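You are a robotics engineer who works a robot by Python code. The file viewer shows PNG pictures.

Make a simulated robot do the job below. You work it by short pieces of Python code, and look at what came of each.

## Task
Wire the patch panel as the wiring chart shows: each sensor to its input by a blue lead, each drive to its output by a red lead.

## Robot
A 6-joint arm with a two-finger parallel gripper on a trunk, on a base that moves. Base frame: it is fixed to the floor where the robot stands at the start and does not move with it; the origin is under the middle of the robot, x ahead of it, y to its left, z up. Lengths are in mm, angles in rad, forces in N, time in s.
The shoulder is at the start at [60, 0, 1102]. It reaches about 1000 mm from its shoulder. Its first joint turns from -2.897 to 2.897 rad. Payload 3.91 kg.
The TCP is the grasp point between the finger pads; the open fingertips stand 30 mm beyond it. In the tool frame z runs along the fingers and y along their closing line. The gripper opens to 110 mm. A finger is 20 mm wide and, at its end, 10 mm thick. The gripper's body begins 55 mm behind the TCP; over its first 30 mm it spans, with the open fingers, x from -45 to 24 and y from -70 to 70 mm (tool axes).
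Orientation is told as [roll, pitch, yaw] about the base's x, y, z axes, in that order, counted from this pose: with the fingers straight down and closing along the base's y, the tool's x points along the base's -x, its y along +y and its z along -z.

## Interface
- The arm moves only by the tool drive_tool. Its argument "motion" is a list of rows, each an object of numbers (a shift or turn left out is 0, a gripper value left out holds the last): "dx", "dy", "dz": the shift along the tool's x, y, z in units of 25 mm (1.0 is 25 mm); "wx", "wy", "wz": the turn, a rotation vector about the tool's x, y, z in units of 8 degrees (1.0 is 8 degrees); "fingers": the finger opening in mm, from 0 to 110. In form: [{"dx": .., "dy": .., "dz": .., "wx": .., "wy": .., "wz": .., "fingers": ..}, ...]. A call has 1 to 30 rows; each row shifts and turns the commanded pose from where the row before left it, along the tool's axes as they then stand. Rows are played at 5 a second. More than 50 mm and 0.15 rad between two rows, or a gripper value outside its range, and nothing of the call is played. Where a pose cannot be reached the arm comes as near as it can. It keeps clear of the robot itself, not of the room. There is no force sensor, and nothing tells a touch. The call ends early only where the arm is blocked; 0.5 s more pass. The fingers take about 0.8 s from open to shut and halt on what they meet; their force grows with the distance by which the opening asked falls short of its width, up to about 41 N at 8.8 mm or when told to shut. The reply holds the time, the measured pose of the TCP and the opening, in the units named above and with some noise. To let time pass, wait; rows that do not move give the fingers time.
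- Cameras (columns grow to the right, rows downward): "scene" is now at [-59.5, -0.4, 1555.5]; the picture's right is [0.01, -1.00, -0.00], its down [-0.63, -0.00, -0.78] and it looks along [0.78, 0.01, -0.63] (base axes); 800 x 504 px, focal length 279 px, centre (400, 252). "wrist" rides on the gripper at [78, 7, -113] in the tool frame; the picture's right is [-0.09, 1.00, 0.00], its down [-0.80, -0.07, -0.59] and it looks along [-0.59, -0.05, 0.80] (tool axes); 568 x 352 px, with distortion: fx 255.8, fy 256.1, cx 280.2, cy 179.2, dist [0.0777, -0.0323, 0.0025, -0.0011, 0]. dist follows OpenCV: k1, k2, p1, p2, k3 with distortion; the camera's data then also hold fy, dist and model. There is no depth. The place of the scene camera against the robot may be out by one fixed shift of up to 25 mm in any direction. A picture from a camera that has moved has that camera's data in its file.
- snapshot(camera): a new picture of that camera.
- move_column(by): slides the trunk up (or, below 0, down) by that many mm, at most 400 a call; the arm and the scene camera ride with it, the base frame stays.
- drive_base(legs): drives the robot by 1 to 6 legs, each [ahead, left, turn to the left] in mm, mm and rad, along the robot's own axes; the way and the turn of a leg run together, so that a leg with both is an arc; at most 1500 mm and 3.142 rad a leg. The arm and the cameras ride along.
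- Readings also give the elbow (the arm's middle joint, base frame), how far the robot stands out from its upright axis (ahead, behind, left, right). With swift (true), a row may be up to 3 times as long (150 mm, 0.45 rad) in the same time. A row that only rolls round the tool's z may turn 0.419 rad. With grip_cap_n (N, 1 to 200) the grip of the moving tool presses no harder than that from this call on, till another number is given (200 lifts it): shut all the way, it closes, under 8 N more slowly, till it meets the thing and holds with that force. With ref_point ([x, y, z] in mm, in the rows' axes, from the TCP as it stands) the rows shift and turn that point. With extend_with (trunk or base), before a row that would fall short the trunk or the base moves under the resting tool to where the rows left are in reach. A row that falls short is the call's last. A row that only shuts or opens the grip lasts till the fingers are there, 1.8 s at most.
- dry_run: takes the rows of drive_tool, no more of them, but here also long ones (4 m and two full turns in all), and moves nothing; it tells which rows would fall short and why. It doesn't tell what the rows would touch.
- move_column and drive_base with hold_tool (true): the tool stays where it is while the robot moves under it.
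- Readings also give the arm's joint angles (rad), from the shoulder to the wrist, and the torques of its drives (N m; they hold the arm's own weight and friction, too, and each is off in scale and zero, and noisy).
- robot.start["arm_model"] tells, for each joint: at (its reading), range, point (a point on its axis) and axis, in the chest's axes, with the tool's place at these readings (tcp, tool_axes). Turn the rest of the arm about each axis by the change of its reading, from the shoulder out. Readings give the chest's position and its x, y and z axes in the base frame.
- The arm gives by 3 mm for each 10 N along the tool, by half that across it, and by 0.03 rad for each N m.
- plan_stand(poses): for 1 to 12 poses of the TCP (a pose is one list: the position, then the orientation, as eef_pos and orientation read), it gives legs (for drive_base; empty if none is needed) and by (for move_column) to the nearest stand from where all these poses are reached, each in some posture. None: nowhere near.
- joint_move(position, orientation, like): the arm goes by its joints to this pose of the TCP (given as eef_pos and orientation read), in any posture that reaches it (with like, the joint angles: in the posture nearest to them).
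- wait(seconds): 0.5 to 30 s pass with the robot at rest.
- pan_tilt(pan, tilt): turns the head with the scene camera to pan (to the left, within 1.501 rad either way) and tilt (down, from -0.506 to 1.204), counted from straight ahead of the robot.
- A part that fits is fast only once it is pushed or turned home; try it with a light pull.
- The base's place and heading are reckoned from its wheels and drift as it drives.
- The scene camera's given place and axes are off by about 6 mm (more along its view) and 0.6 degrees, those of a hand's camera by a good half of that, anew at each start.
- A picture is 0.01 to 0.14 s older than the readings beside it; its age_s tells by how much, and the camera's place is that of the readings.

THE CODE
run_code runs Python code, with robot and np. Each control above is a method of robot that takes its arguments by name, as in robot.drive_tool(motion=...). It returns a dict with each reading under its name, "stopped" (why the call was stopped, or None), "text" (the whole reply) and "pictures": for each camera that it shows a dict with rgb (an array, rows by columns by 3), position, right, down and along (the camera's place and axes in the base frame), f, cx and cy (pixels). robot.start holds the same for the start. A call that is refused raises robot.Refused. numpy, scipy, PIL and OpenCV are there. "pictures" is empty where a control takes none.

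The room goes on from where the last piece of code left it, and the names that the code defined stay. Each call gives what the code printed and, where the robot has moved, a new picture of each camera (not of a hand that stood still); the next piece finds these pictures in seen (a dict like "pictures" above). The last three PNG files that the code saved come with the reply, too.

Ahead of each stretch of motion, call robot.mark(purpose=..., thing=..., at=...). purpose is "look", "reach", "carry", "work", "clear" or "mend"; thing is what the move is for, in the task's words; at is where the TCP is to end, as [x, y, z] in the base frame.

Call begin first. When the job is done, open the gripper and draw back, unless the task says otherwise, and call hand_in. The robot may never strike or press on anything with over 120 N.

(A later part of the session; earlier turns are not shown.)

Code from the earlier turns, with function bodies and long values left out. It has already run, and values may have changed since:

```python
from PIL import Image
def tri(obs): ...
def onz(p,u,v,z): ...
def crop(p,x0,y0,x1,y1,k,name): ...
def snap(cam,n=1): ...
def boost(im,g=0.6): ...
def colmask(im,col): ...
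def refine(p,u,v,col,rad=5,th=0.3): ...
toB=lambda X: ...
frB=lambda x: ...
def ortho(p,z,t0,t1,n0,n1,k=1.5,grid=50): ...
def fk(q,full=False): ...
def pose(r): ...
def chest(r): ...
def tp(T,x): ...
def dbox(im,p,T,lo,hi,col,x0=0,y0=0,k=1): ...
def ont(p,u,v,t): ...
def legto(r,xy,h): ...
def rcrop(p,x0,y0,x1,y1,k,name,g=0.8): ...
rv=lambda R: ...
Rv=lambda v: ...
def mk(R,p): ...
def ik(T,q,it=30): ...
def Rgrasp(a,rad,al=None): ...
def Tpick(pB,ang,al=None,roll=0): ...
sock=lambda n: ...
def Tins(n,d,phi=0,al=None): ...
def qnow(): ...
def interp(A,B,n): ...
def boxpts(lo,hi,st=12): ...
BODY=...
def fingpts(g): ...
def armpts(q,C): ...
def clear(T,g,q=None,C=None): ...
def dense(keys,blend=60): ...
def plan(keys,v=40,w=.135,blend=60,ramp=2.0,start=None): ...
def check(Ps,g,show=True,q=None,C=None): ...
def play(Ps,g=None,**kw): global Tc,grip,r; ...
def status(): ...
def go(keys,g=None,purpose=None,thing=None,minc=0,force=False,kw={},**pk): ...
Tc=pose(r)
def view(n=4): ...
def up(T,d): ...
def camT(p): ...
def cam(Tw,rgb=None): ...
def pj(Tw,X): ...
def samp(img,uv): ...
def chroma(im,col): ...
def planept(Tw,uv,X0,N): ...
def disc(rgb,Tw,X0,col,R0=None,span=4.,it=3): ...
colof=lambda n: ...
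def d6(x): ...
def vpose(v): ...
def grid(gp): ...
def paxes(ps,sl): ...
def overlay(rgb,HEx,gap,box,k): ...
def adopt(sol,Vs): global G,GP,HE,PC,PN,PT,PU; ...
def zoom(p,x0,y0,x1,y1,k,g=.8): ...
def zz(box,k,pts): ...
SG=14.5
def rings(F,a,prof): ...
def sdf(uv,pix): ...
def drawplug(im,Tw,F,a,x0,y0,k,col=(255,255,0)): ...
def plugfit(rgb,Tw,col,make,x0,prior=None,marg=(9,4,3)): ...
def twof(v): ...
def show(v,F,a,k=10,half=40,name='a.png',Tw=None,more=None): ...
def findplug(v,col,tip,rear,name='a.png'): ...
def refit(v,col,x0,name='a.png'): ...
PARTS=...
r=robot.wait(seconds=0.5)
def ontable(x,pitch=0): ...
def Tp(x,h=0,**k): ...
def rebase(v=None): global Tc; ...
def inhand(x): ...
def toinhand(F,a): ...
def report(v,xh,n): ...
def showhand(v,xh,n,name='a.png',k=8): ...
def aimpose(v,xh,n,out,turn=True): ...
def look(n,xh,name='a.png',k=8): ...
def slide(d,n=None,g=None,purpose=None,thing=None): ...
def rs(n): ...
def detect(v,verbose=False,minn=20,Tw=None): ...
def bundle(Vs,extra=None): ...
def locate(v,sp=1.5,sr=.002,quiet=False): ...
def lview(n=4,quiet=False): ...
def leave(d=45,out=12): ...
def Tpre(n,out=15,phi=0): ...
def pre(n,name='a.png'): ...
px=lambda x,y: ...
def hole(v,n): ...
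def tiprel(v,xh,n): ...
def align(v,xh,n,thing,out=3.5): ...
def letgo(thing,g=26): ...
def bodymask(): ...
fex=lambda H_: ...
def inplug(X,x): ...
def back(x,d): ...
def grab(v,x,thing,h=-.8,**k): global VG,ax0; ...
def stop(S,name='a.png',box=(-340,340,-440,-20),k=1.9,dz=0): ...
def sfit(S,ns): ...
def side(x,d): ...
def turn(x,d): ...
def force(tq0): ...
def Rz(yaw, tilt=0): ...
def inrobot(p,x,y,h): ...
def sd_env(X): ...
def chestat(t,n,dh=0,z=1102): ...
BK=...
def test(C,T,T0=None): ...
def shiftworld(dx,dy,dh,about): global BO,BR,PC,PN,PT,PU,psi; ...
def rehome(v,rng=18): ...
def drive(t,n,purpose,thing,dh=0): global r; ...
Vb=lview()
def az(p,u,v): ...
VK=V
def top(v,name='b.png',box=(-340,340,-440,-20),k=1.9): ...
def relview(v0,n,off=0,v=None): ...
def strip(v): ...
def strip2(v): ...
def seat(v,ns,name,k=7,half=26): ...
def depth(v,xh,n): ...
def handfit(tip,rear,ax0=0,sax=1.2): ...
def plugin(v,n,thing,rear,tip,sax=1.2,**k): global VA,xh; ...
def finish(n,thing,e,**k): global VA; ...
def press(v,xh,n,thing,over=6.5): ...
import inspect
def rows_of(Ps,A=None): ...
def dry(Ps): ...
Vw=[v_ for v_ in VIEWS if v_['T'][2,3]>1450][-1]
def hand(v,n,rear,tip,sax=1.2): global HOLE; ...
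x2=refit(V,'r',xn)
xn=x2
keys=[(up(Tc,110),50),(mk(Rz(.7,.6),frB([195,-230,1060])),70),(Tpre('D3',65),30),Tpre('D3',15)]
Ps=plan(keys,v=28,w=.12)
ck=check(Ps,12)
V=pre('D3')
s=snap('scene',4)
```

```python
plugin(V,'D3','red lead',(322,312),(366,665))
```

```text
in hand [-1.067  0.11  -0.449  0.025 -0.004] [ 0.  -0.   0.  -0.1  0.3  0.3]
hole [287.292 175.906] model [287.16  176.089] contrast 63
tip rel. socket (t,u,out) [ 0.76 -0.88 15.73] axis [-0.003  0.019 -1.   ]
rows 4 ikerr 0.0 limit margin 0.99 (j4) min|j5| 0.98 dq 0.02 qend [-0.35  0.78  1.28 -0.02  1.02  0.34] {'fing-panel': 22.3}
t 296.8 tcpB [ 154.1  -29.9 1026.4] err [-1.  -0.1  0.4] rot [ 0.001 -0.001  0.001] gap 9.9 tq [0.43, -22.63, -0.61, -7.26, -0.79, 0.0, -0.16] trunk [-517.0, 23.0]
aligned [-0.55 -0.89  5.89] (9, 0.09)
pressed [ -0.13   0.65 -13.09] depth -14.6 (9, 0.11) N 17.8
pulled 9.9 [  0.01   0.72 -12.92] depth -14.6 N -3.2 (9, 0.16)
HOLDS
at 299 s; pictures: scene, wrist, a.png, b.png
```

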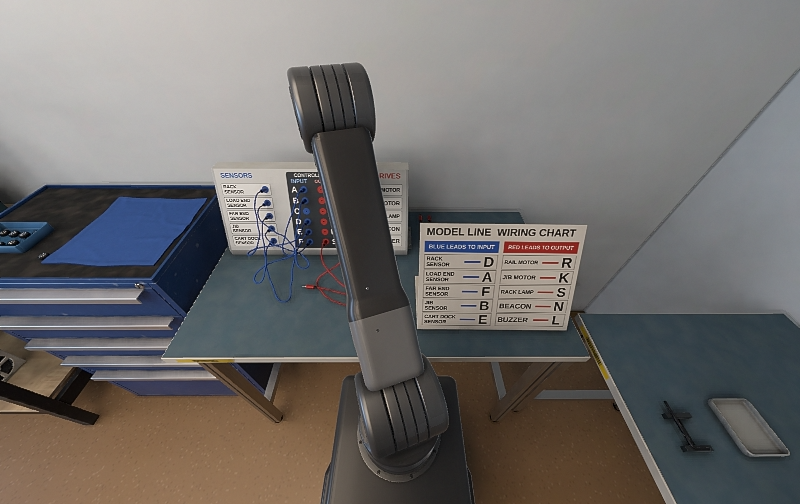

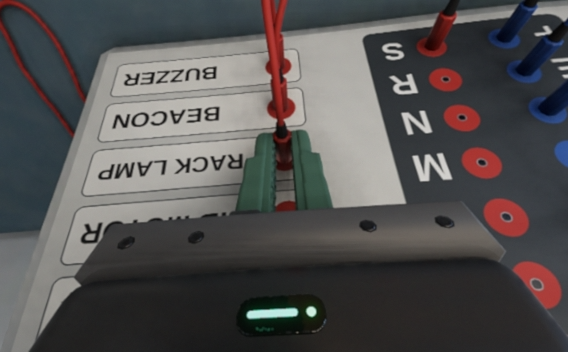

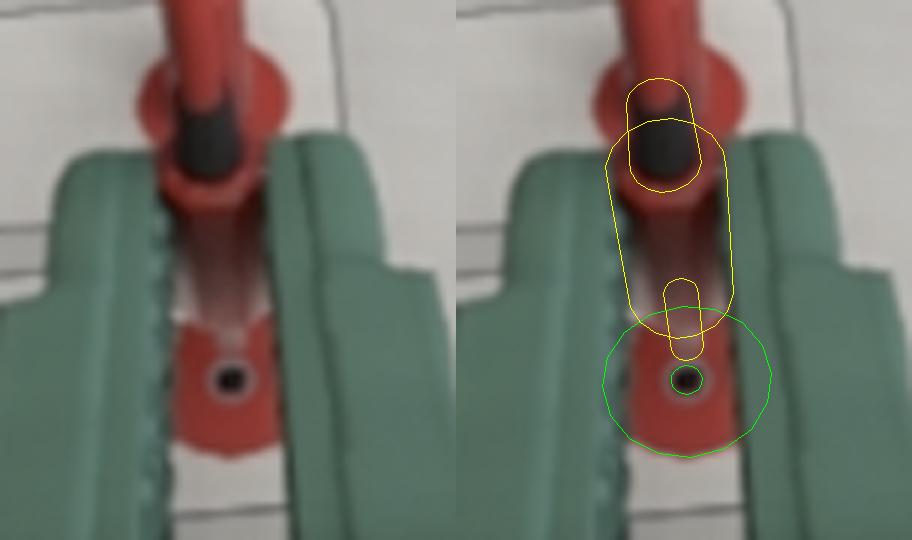

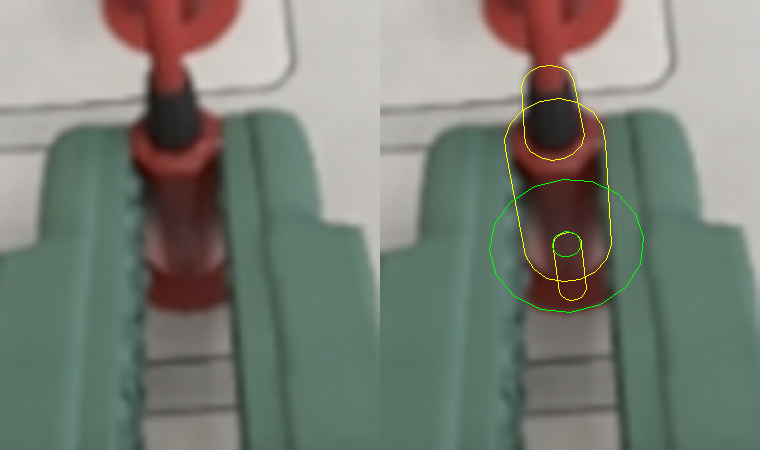

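```python
print(BK);C=chest(r)
for nm,x0_,das in (('R3',[404,150,1.57],(0,.2,.35,.45)),('R5',[698,-57,.12],(0,-.3,-.45,-.6))):
    for da in das:
        for ro in (0,):
            print(nm,da,ro,test(C,Tp(turn(x0_,da),-.8,roll=ro)))
def pr(k): print(k,np.round(k,1))
print(toB(tp(Tp([404,150,1.57+.35],0),BODY)).max(0))
```

```text
{'B5a': [562, 43, -2.95], 'B5b': [553, 78, -2.95], 'R3': [406, 150, 1.57], 'R4a': [458, -38, -1.52], 'R4b': [494, -36, -1.52], 'R5': [700, -57, 0.12]}
R3 0 0 (array([ 0.09,  1.17,  1.04,  0.11,  0.42, -0.18]), np.float64(0.0), {'fing-wall': 39, 'body-panel': 23, 'arm-panel': -36})
R3 0.2 0 (array([ 0.13,  1.17,  0.98,  0.34,  0.52, -0.58]), np.float64(0.0), {'fing-wall': 35, 'body-panel': 25, 'body-wall': 37, 'arm-panel': -8})
R3 0.35 0 (array([ 0.16,  1.19,  0.93,  0.44,  0.61, -0.82]), np.float64(0.0), {'fing-wall': 32, 'body-panel': 28, 'body-wall': 27, 'arm-panel': 12})
R3 0.45 0 (array([ 0.17,  1.2 ,  0.89,  0.49,  0.68, -0.95]), np.float64(0.0), {'fing-wall': 30, 'body-panel': 31, 'body-wall': 20, 'arm-panel': 24})
R5 0 0 (array([ 0.45,  1.12,  1.32, -0.87,  0.58,  1.72]), np.float64(0.0), {'body-chart': 20, 'arm-chart': -25})
R5 -0.3 0 (array([ 0.42,  1.17,  1.18, -0.74,  0.8 ,  1.86]), np.float64(0.0), {'body-chart': 32, 'arm-chart': 0})
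R5 -0.45 0 (array([ 0.41,  1.2 ,  1.1 , -0.68,  0.92,  1.93]), np.float64(0.0), {'body-chart': 35, 'arm-chart': 9})
R5 -0.6 0 (array([ 0.4 ,  1.23,  1.01, -0.62,  1.03,  2.01]), np.float64(0.0), {'body-chart': 40, 'arm-chart': 19})
[ 498.974  171.104 1121.621]
at 299 s; pictures: none, as the robot has not moved
```

```python
x3=[404,150,1.57];xg=turn(x3,.38)
keys=[(leave(),20),(mk(Rz(1.7,.6),frB([260,-70,1180])),70),(mk(Rz(1.95,.52),frB([420,90,1120])),70),Tp(xg,60)]
Ps=plan(keys);ck=check(Ps,28);print(ck['Q'][::2].round(2));dry(Ps+[Tp(xg,0)])
top(Vb,'b.png',(280,800,-200,220),2.2) if isinstance(Vb,dict) else None
top(VK,'c.png',(280,800,-200,220),2.2) if isinstance(VK,dict) else None
```

```text
rows 17 ikerr 0.0 limit margin 0.89 (j2) min|j5| 0.64 dq 0.22 qend [ 0.16  1.09  0.93  0.41  0.7  -0.8 ] {'fing-panel': 16.1, 'fing-plugs': 10.1, 'body-wall': 24.9, 'arm-panel': 17.2}
[[-0.34  0.82  1.23 -0.02  1.03  0.34]
 [-0.35  0.74  1.25 -0.02  1.08  0.35]
 [-0.3   0.53  1.45 -0.07  0.87  0.28]
 [-0.18  0.38  1.58 -0.03  0.65  0.06]
 [-0.01  0.48  1.43  0.18  0.68 -0.33]
 [ 0.11  0.64  1.21  0.29  0.81 -0.57]
 [ 0.17  0.82  1.02  0.35  0.88 -0.71]
 [ 0.17  0.95  0.98  0.38  0.79 -0.76]
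 [ 0.16  1.07  0.94  0.41  0.72 -0.79]]
every row is in reach
at 299 s; pictures: scene, wrist, b.png, c.png
```

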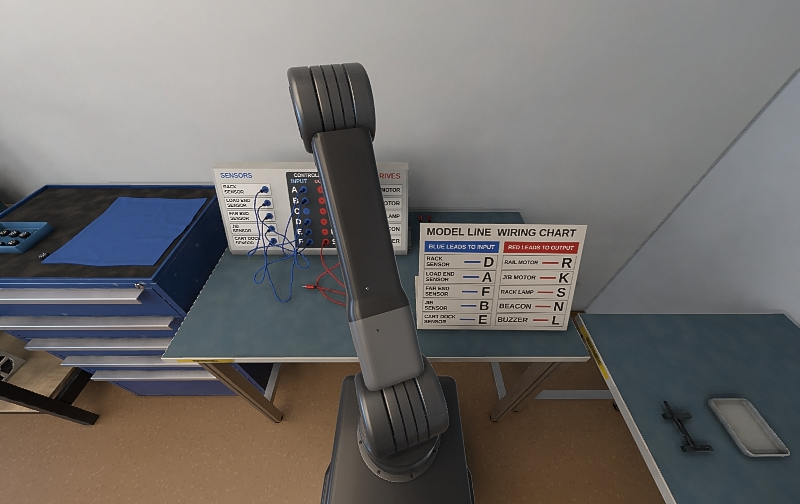

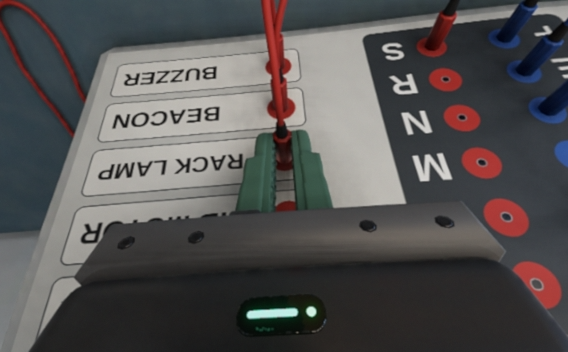

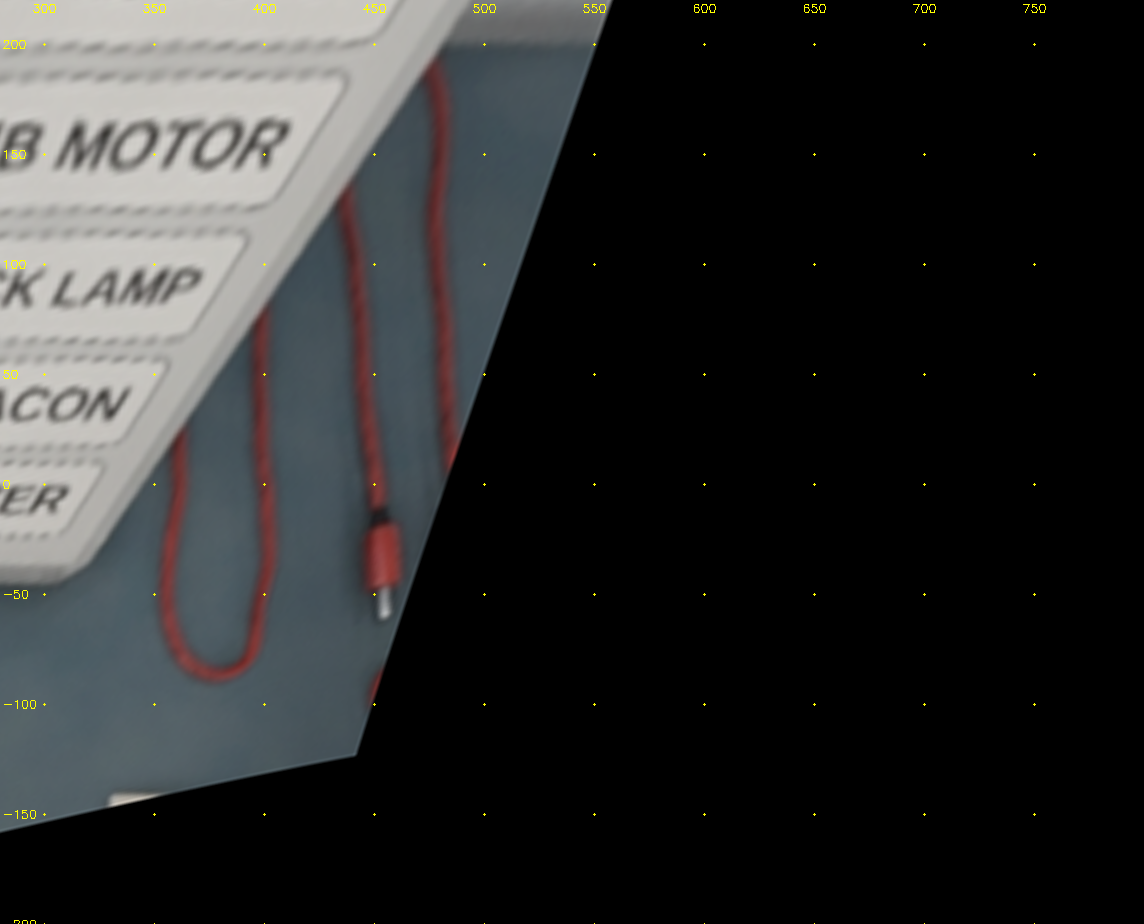

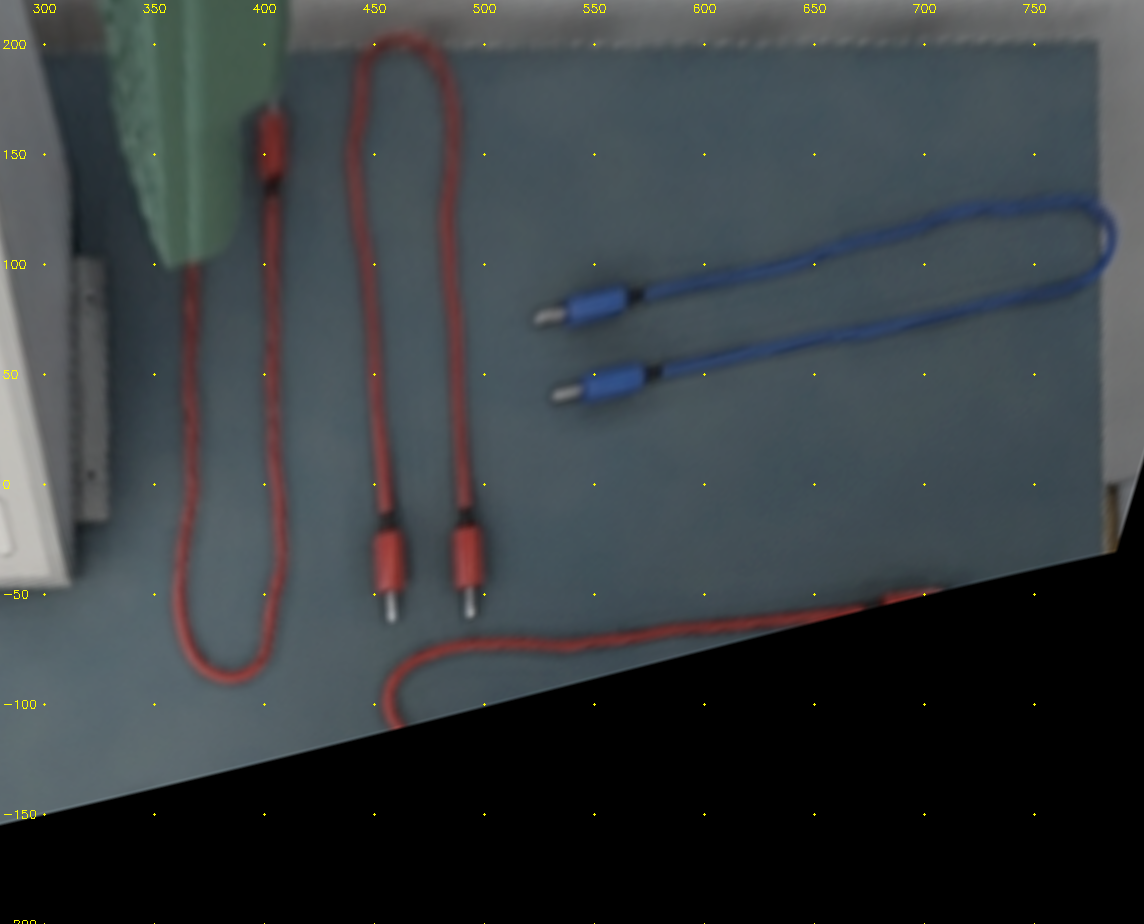

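```python
letgo('red lead',28)
keys=[(leave(),20),(mk(Rz(1.7,.6),frB([260,-70,1180])),70),(mk(Rz(1.95,.52),frB([420,90,1120])),70),Tp(xg,60)]
go(keys,purpose='reach',thing='red lead',minc=-1)
V=lview();xn=refit(V,'r',x3);top(V,'b.png',(280,560,0,220),4)
s=snap('scene',4);Image.fromarray(s['rgb'][60:300,300:560]).resize((1040,960),Image.LANCZOS).save('c.png')
```

```text
rows 17 ikerr 0.0 limit margin 0.89 (j2) min|j5| 0.64 dq 0.22 qend [ 0.16  1.1   0.92  0.41  0.7  -0.8 ] {'fing-panel': 14.7, 'fing-plugs': 10.6, 'body-panel': 24.8, 'body-wall': 24.9, 'arm-panel': 17.2}
t 303.4 tcpB [407.7 138.6 940.8] err [-1.7  2.1 -0.3] rot [0.002 0.007 0.006] gap 27.8 tq [0.78, -28.53, -0.66, -7.51, -0.39, -0.28, -0.17] trunk [-517.0, 23.0]
no sockets
plug [403.18  151.158   1.598] from [404.   150.     1.57] rms 0.184
at 303 s; pictures: scene, wrist, a.png, b.png, c.png
```

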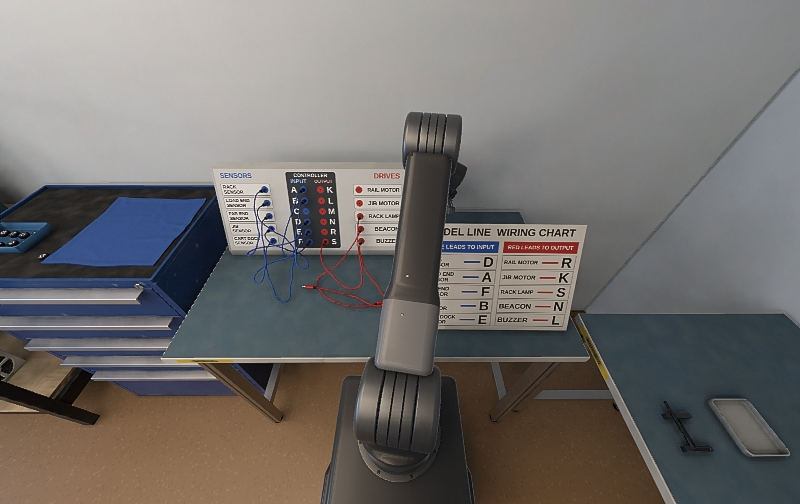

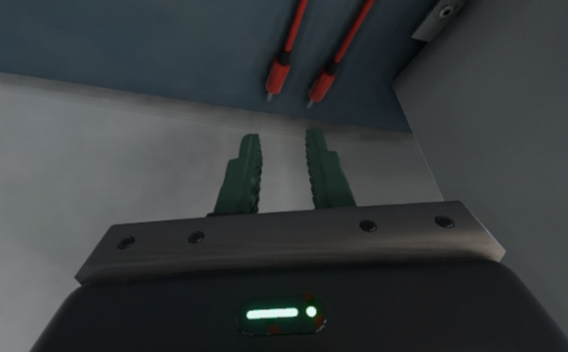

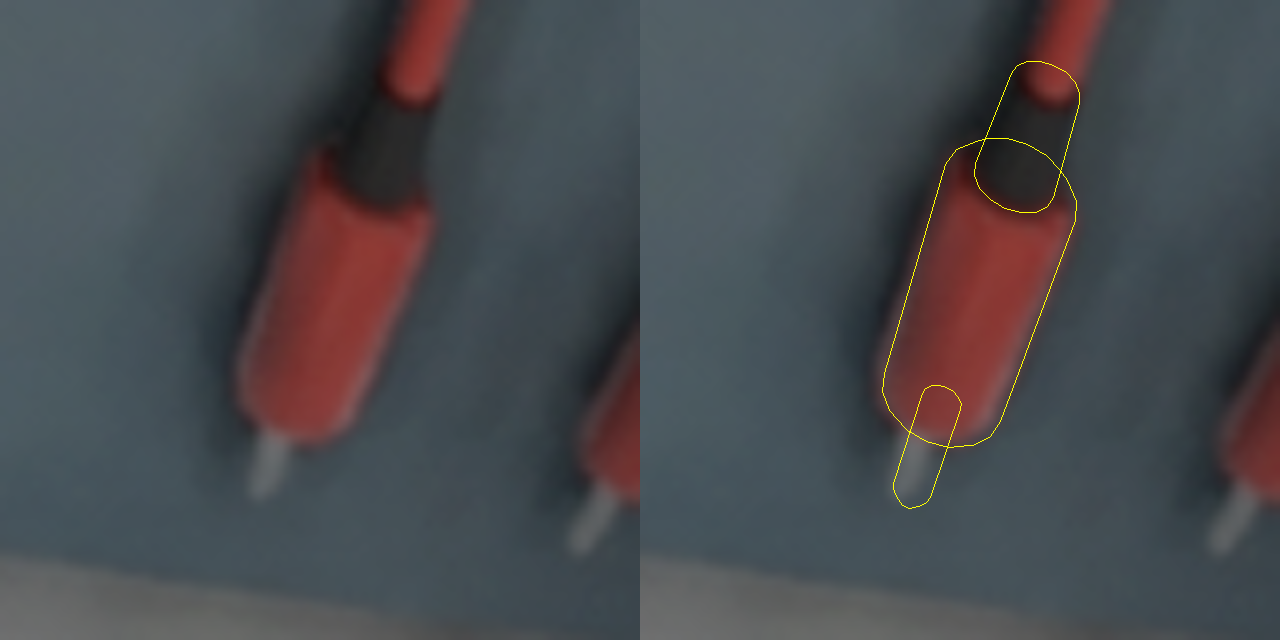

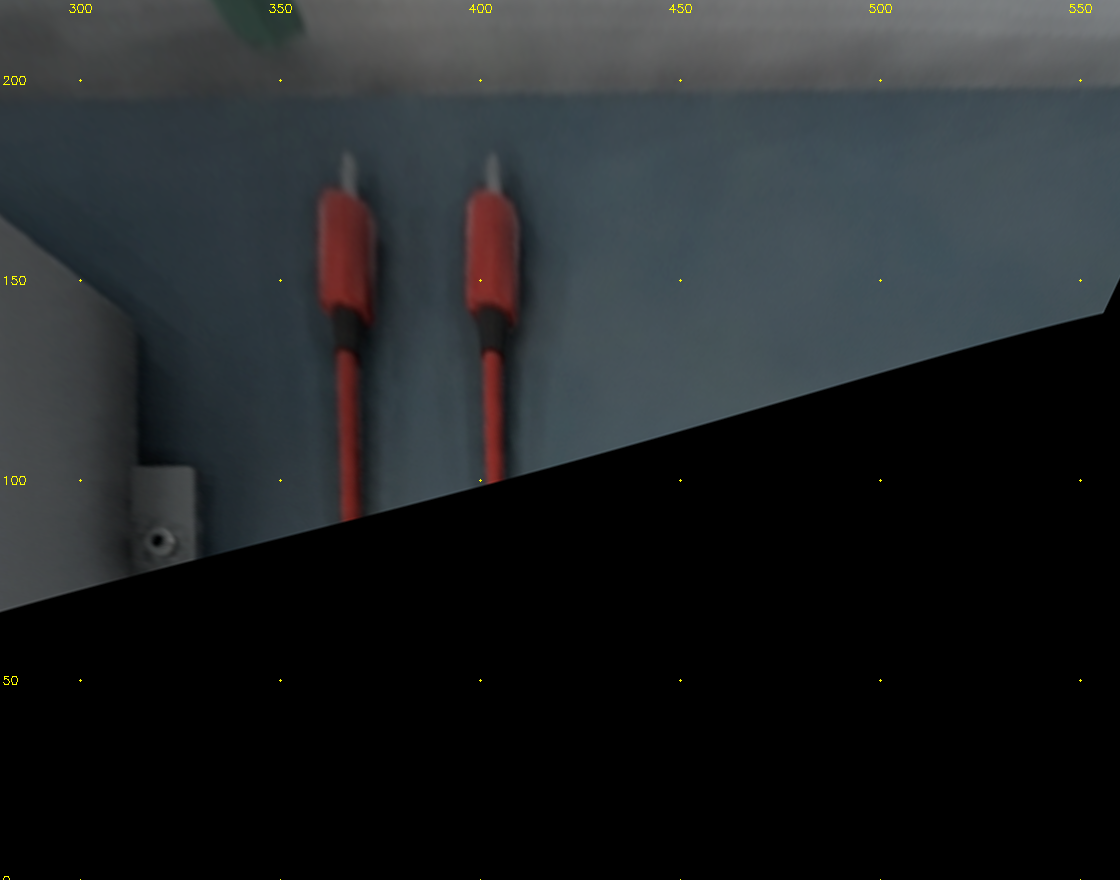

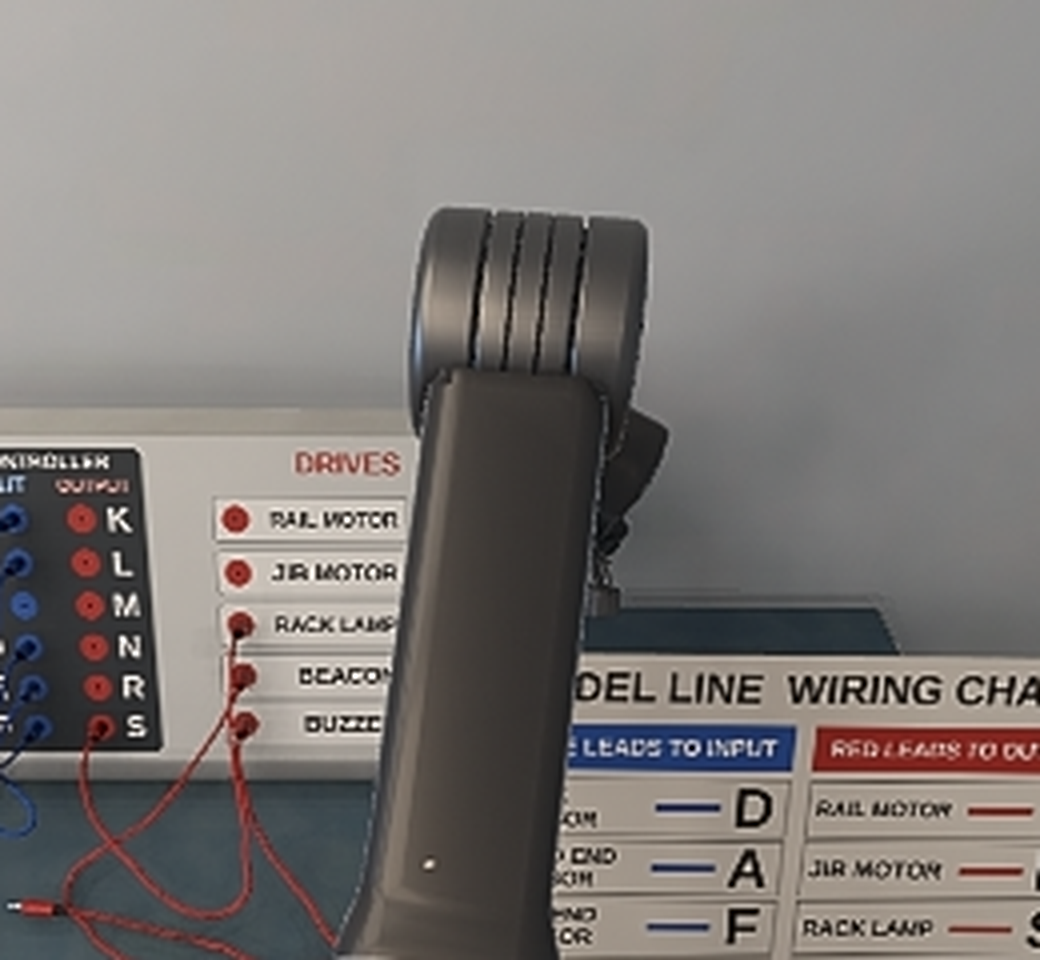

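```python
xg=[xn[0],xn[1],1.94]
grab(V,xg,'red lead')
Image.fromarray(zoom(VG,255,112,315,192,12,.6)).save('a.png')
```

```text
rows 6 ikerr 0.0 limit margin 0.87 (j1) min|j5| 0.62 dq 0.02 qend [ 0.15  1.19  0.91  0.45  0.62 -0.84] {'fing-table': -0.7, 'body-wall': 23.8, 'arm-panel': 12.1}
t 305.0 tcpB [408.7 136.5 880.9] err [ 0.2 -1.1  0.6] rot [-0.002 -0.004 -0.005] gap 27.9 tq [0.72, -27.35, -0.7, -6.91, -0.41, -0.06, -0.15] trunk [-517.0, 23.0]
t 305.8 tcpB [408.4 136.2 880.9] err [-0.  -1.4  0.6] rot [-0.004 -0.002 -0.005] gap 9.7 tq [-0.31, -26.91, -0.7, -6.72, -0.37, -0.07, -0.1] trunk [-517.0, 23.0]
no sockets
from table [ 0.558 -0.593 -0.255 -0.003 -0.005]
at 306 s; pictures: scene, wrist, a.png
```

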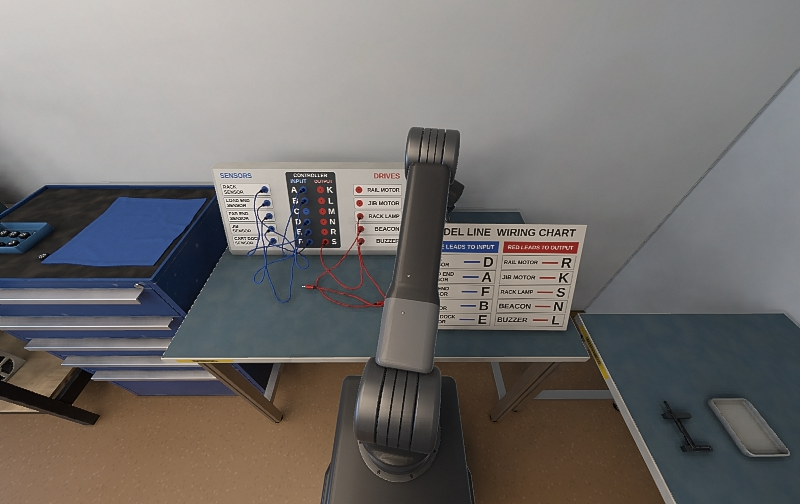

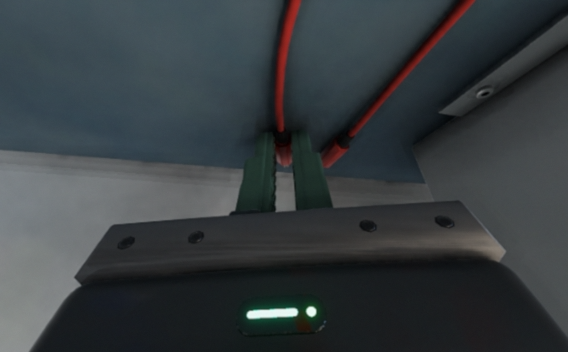

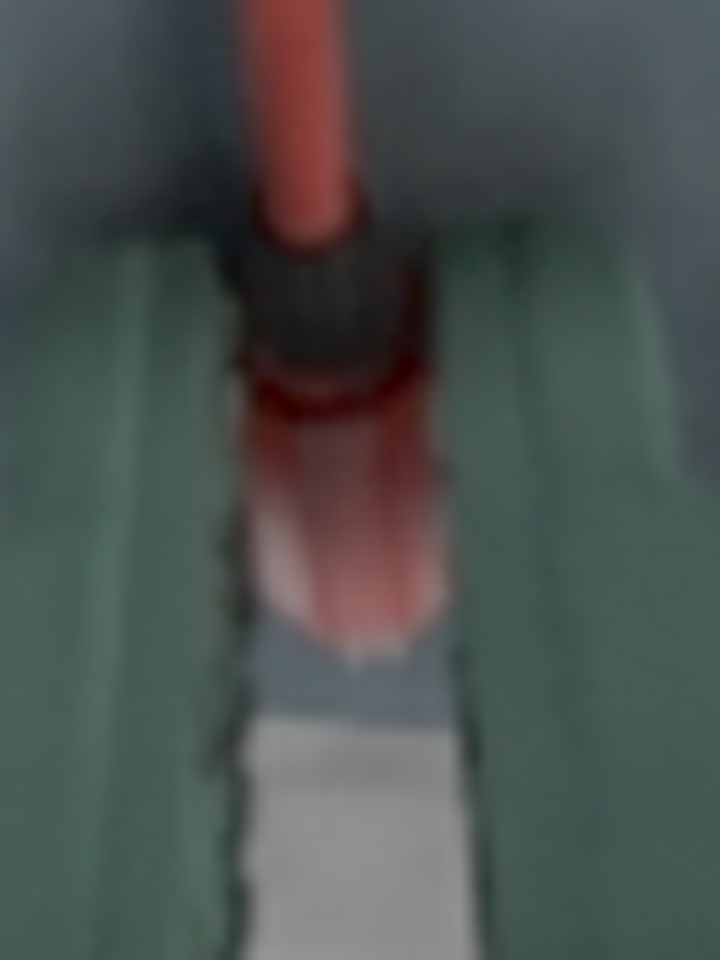

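```python
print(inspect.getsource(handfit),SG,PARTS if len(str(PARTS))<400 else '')
for a0 in (0,2,4,6):
    handfit(np.array(px(375,668))-[0,2.05],np.array(px(328,378))-[0,3.1],a0,.3)
keys=[(up(Tc,110),50),(mk(Rz(1.85,.55),frB([430,95,1230])),70),(mk(Rz(np.pi/2,.7),frB([430,50,1440])),60),(mk(Rz(np.pi/2,.7),frB([400,-40,1480])),50),(mk(Rz(np.pi/2,.7),frB([270,-45,1480])),60),(mk(Rz(np.pi/2,.6),frB([180,-160,1470])),80),(mk(Rz(np.pi/2+.1,.5),frB([-140,-265,1420])),50),(mk(Rz(np.pi/2+.1,.5),frB([-150,-270,1335])),40),(mk(Rz(np.pi/2,.6),frB([-70,-215,1170])),70),(Tpre('R',75,.35),30),Tpre('R',20,.35)]
Ps=plan(keys,v=32,w=.125);ck=check(Ps,12);print(ck['Q'][::3].round(2));dry(Ps)
```

```text
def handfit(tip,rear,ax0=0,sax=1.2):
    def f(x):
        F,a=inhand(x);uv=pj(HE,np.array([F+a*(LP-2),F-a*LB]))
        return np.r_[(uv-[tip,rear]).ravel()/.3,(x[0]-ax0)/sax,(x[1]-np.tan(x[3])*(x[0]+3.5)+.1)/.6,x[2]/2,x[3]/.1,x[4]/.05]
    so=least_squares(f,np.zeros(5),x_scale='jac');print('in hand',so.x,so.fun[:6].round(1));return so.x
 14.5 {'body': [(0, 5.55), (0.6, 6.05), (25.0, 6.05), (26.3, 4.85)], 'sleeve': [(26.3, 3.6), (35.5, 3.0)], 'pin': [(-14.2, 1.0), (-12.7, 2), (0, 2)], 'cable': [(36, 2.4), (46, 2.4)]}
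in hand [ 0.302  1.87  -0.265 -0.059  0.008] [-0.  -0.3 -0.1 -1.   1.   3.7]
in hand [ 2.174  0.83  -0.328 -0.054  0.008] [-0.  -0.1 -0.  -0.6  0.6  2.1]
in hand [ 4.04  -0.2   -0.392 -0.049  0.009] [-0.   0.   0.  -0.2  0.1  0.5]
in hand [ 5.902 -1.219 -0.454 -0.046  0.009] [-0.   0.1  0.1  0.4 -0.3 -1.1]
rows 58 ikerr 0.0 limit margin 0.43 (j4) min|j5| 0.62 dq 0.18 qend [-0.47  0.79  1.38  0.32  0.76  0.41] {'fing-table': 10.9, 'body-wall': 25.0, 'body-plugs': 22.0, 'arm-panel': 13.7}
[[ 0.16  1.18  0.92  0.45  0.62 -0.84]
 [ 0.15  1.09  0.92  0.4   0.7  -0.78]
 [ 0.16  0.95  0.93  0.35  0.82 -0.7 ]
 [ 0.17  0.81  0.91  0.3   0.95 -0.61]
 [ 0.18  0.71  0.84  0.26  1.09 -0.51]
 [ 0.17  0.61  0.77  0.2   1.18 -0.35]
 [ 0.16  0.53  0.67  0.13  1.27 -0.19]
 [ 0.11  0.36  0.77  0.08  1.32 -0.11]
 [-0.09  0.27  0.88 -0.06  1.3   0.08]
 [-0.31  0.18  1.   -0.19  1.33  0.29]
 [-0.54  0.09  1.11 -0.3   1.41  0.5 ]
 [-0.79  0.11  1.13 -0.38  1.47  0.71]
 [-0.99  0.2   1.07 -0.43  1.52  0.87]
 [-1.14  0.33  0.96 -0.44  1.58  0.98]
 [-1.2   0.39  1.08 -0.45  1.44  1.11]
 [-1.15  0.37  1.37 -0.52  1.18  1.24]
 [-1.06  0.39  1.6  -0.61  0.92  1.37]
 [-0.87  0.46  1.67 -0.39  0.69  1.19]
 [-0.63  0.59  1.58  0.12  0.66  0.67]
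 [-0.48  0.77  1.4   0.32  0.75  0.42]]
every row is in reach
at 306 s; pictures: scene, wrist
```

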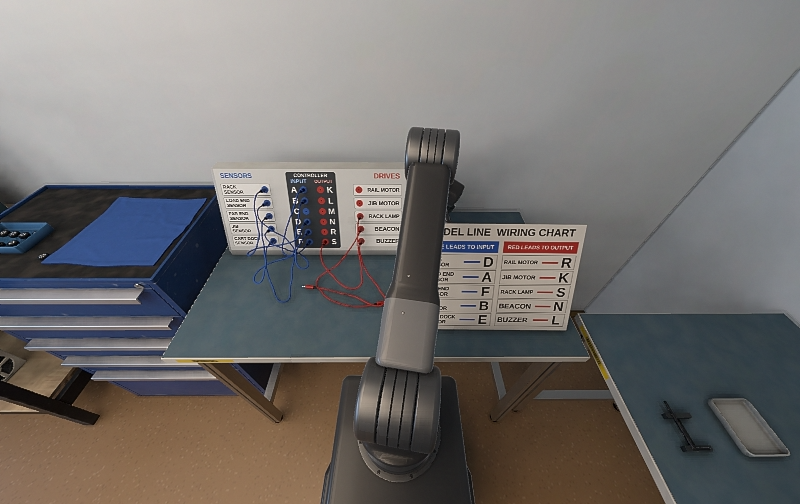

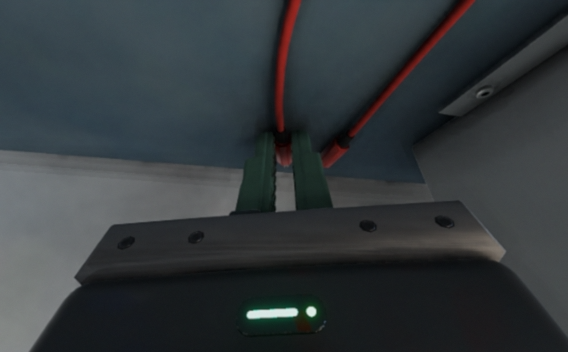

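```python
ax0=3.5
k1=[(up(Tc,110),50),(mk(Rz(1.85,.55),frB([430,95,1230])),70),(mk(Rz(np.pi/2,.7),frB([430,50,1440])),60),mk(Rz(np.pi/2,.7),frB([420,-40,1480]))]
go(k1,purpose='carry',thing='red lead',v=32,w=.125,minc=-2)
Vw2=view(6)
Image.fromarray(np.concatenate([zoom(Vw,255,112,315,192,12,.7),zoom(Vw2,255,112,315,192,12,.7)],1)).save('a.png')
```

```text
rows 23 ikerr 0.0 limit margin 0.63 (j2) min|j5| 0.62 dq 0.06 qend [ 0.16  0.32  0.78  0.11  1.34 -0.15] {'fing-table': 10.8, 'body-wall': 25.0, 'arm-panel': 13.7}
t 311.4 tcpB [ 418.8  -40.4 1479.6] err [-1.2 -0.4 -0.4] rot [-0.001 -0.001 -0.004] gap 9.7 tq [-0.02, -14.48, -0.8, -10.02, -0.69, -0.53, -0.09] trunk [-517.0, 23.0]
at 312 s; pictures: scene, wrist, a.png
```

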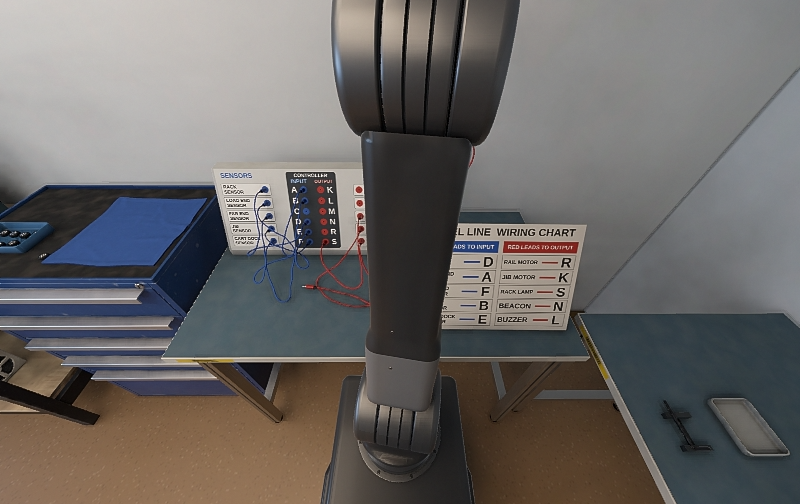

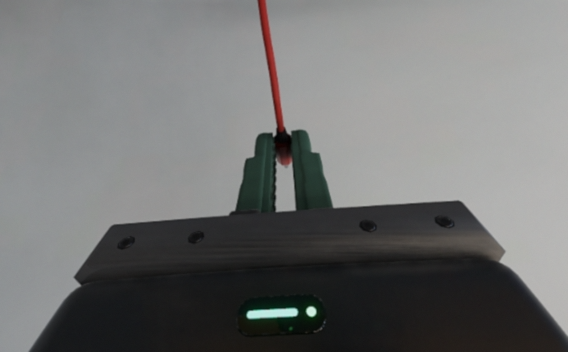

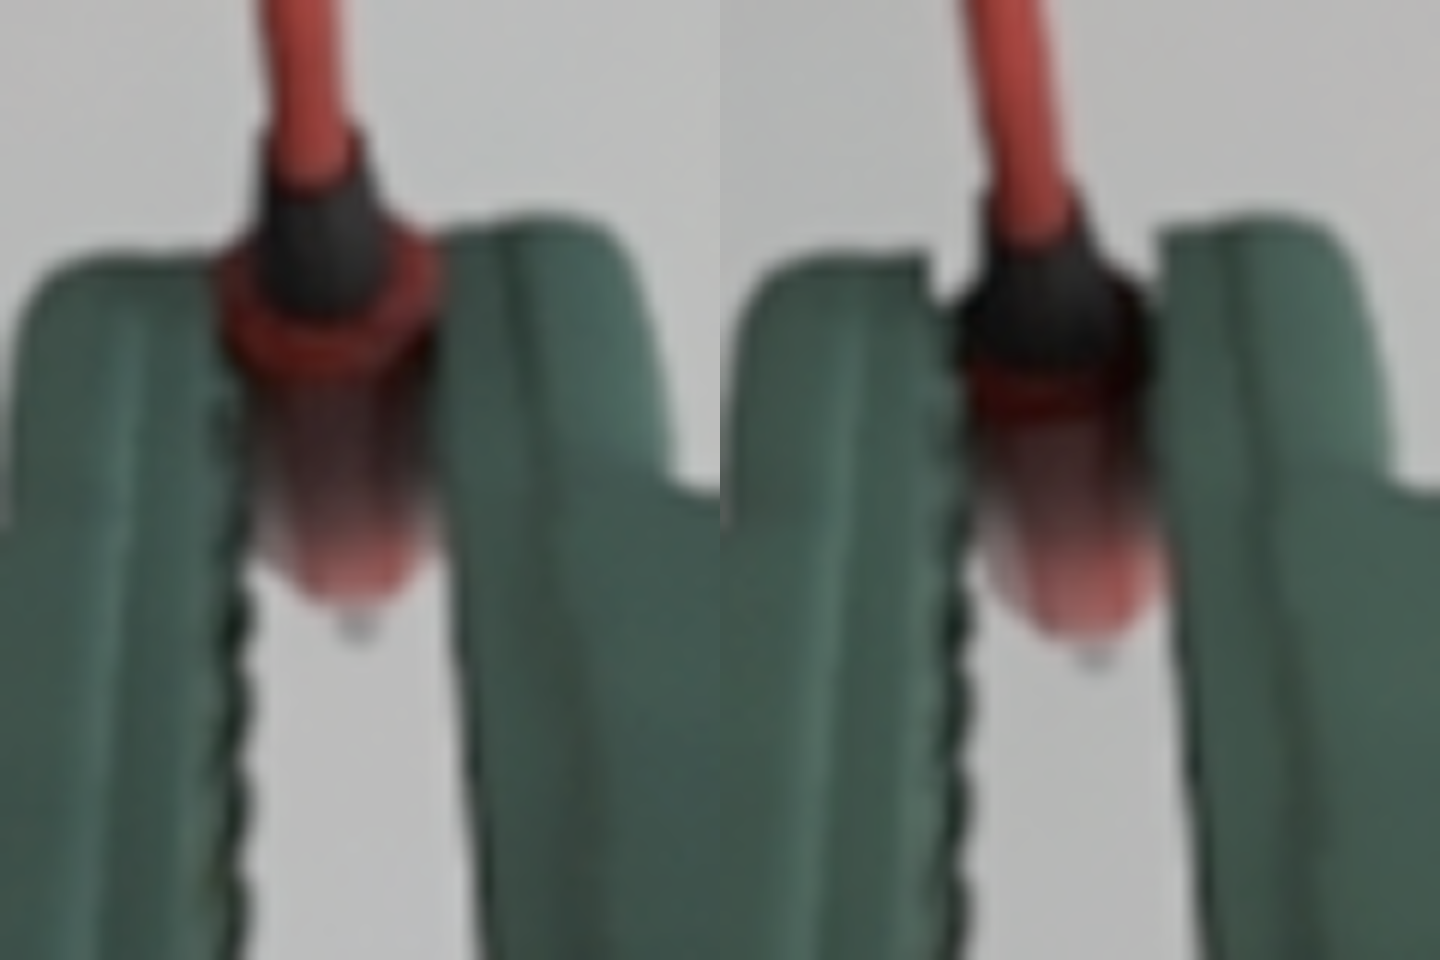

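```python
ax0=4.3
k2=[(mk(Rz(np.pi/2,.7),frB([270,-45,1480])),60),(mk(Rz(np.pi/2,.6),frB([180,-160,1470])),80),(mk(Rz(np.pi/2+.1,.5),frB([-130,-255,1420])),50),(mk(Rz(np.pi/2+.1,.5),frB([-140,-260,1335])),40),(mk(Rz(np.pi/2,.6),frB([-70,-215,1170])),70),(Tpre('R',75,.35),30),Tpre('R',20,.35)]
Ps=plan(k2,v=34,w=.125);print(len(Ps),toB(Ps[29][:3,3]))
go(k2,purpose='carry',thing='red lead',v=34,w=.125,minc=-2)
V=pre('R')
s=snap('scene',4);Image.fromarray(s['rgb'][130:390,150:450]).resize((1200,1040),Image.LANCZOS).save('c.png')
```

```text
36 [ -16.937 -169.871 1092.407]
rows 36 ikerr 0.0 limit margin 0.44 (j4) min|j5| 0.64 dq 0.19 qend [-0.47  0.8   1.37  0.32  0.76  0.41] {'body-plugs': 22.0}
t 320.2 tcpB [ 41.9 -71.1 980.2] err [ 0.4 -1.1 -3.1] rot [ 0.007 -0.004 -0.003] gap 9.7 tq [0.43, -22.62, -0.65, -6.58, -0.39, 0.03, -0.15] trunk [-517.0, 23.0]
locate {'S3': 35, 'S4': 31, 'S5': 35, 'D': 31, 'E': 35, 'F': 34, 'R': 27, 'D5': 35} shift [ 1.41 -0.66  0.82] [-0.    -0.     0.003] res 0.22
at 320 s; pictures: scene, wrist, a.png, c.png
```

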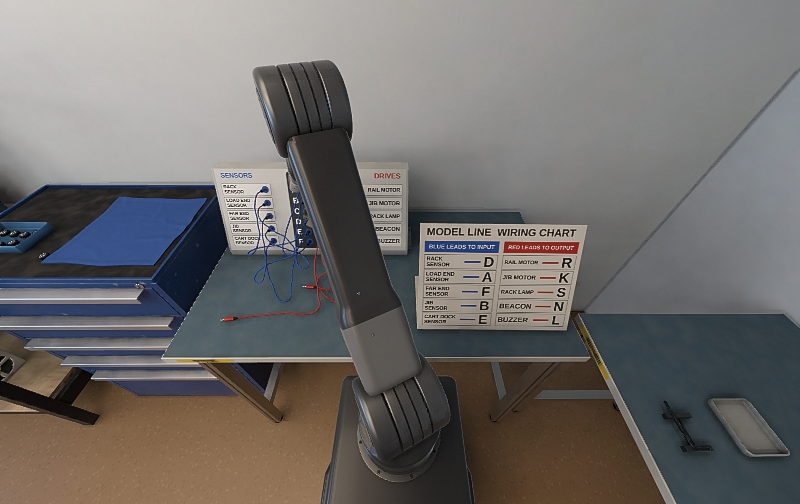

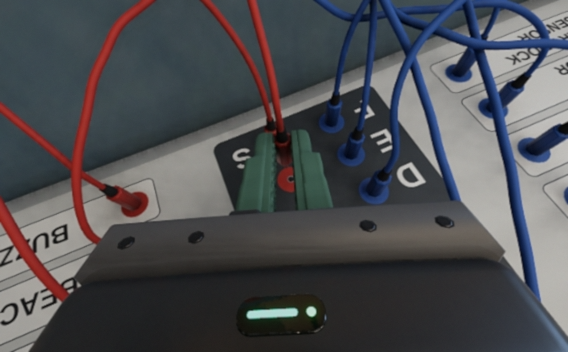

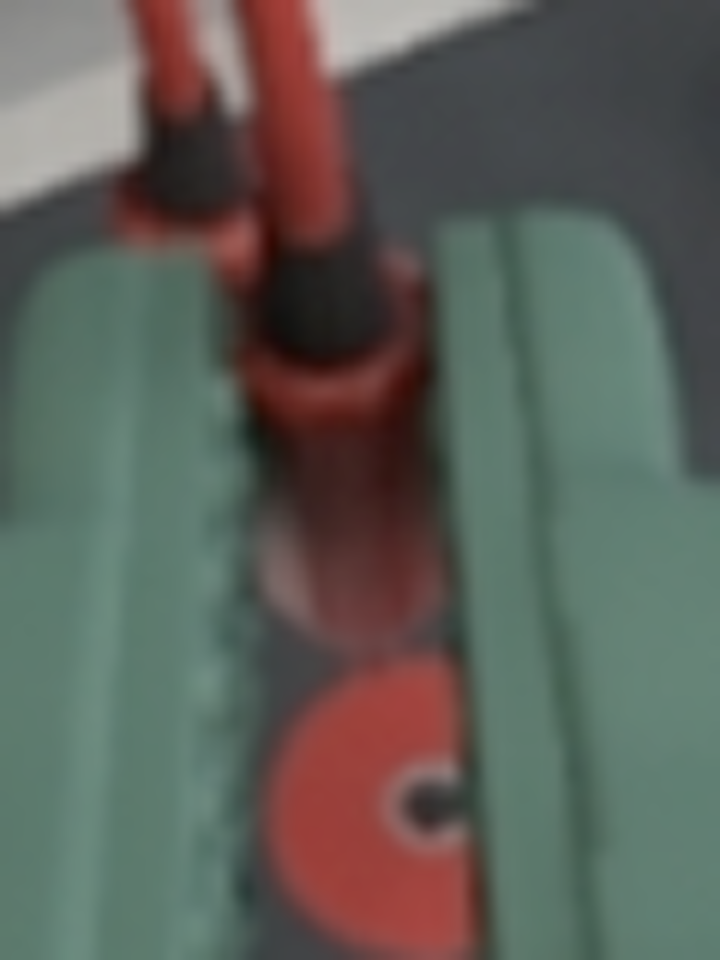

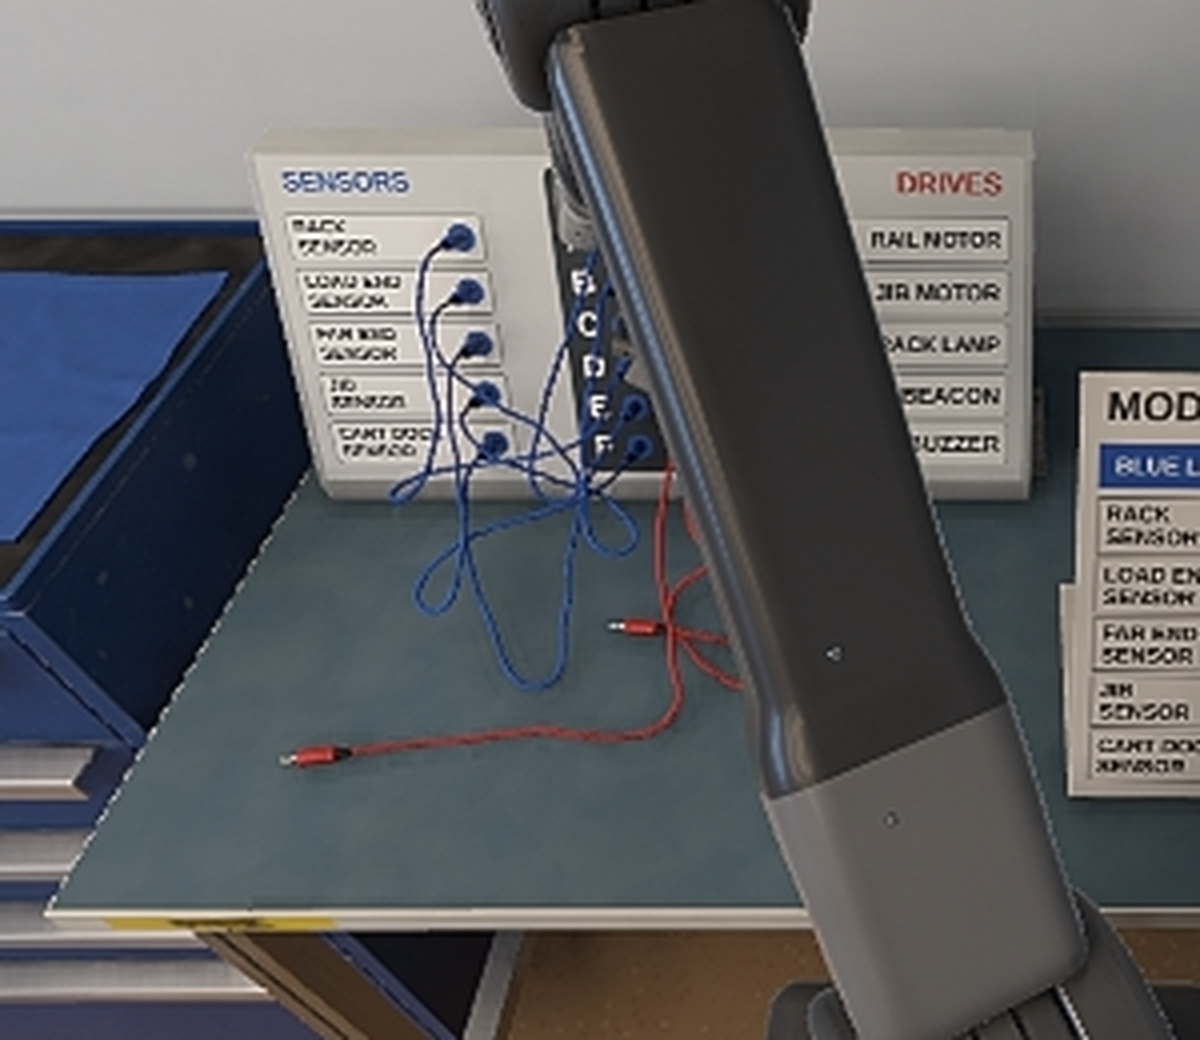

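```python
HOLE=(429,803)
plugin(V,'R','red lead',(328,366),(374,673))
```

```text
in hand [ 3.885 -0.456 -0.385 -0.024  0.006] [-0.   0.   0.   0.1 -0.3 -0.3]
hole [291.497 178.612] model [290.439 178.726] contrast 44
tip rel. socket (t,u,out) [ 1.36 -3.69 16.34] axis [-0.009 -0.017 -1.   ]
rows 4 ikerr 0.0 limit margin 1.25 (j1) min|j5| 0.73 dq 0.01 qend [-0.47  0.81  1.36  0.3   0.73  0.43] {'fing-plugs': 24.2, 'body-plugs': 17.5}
t 321.3 tcpB [ 38.8 -58.  978. ] err [-2.1  1.8 -0.2] rot [-0.001  0.006 -0.003] gap 9.7 tq [0.03, -22.54, -0.6, -6.82, -0.5, -0.12, -0.11] trunk [-517.0, 23.0]
aligned [-0.52  0.56  4.82] (7, 0.08)
pressed [ -0.34  -0.27 -14.6 ] depth -13.7 (6, 0.09) N 14.3
pulled 8.7 [ -0.31  -0.13 -14.52] depth -14.0 N -1.5 (6, 0.1)
HOLDS
at 324 s; pictures: scene, wrist, a.png, b.png
```

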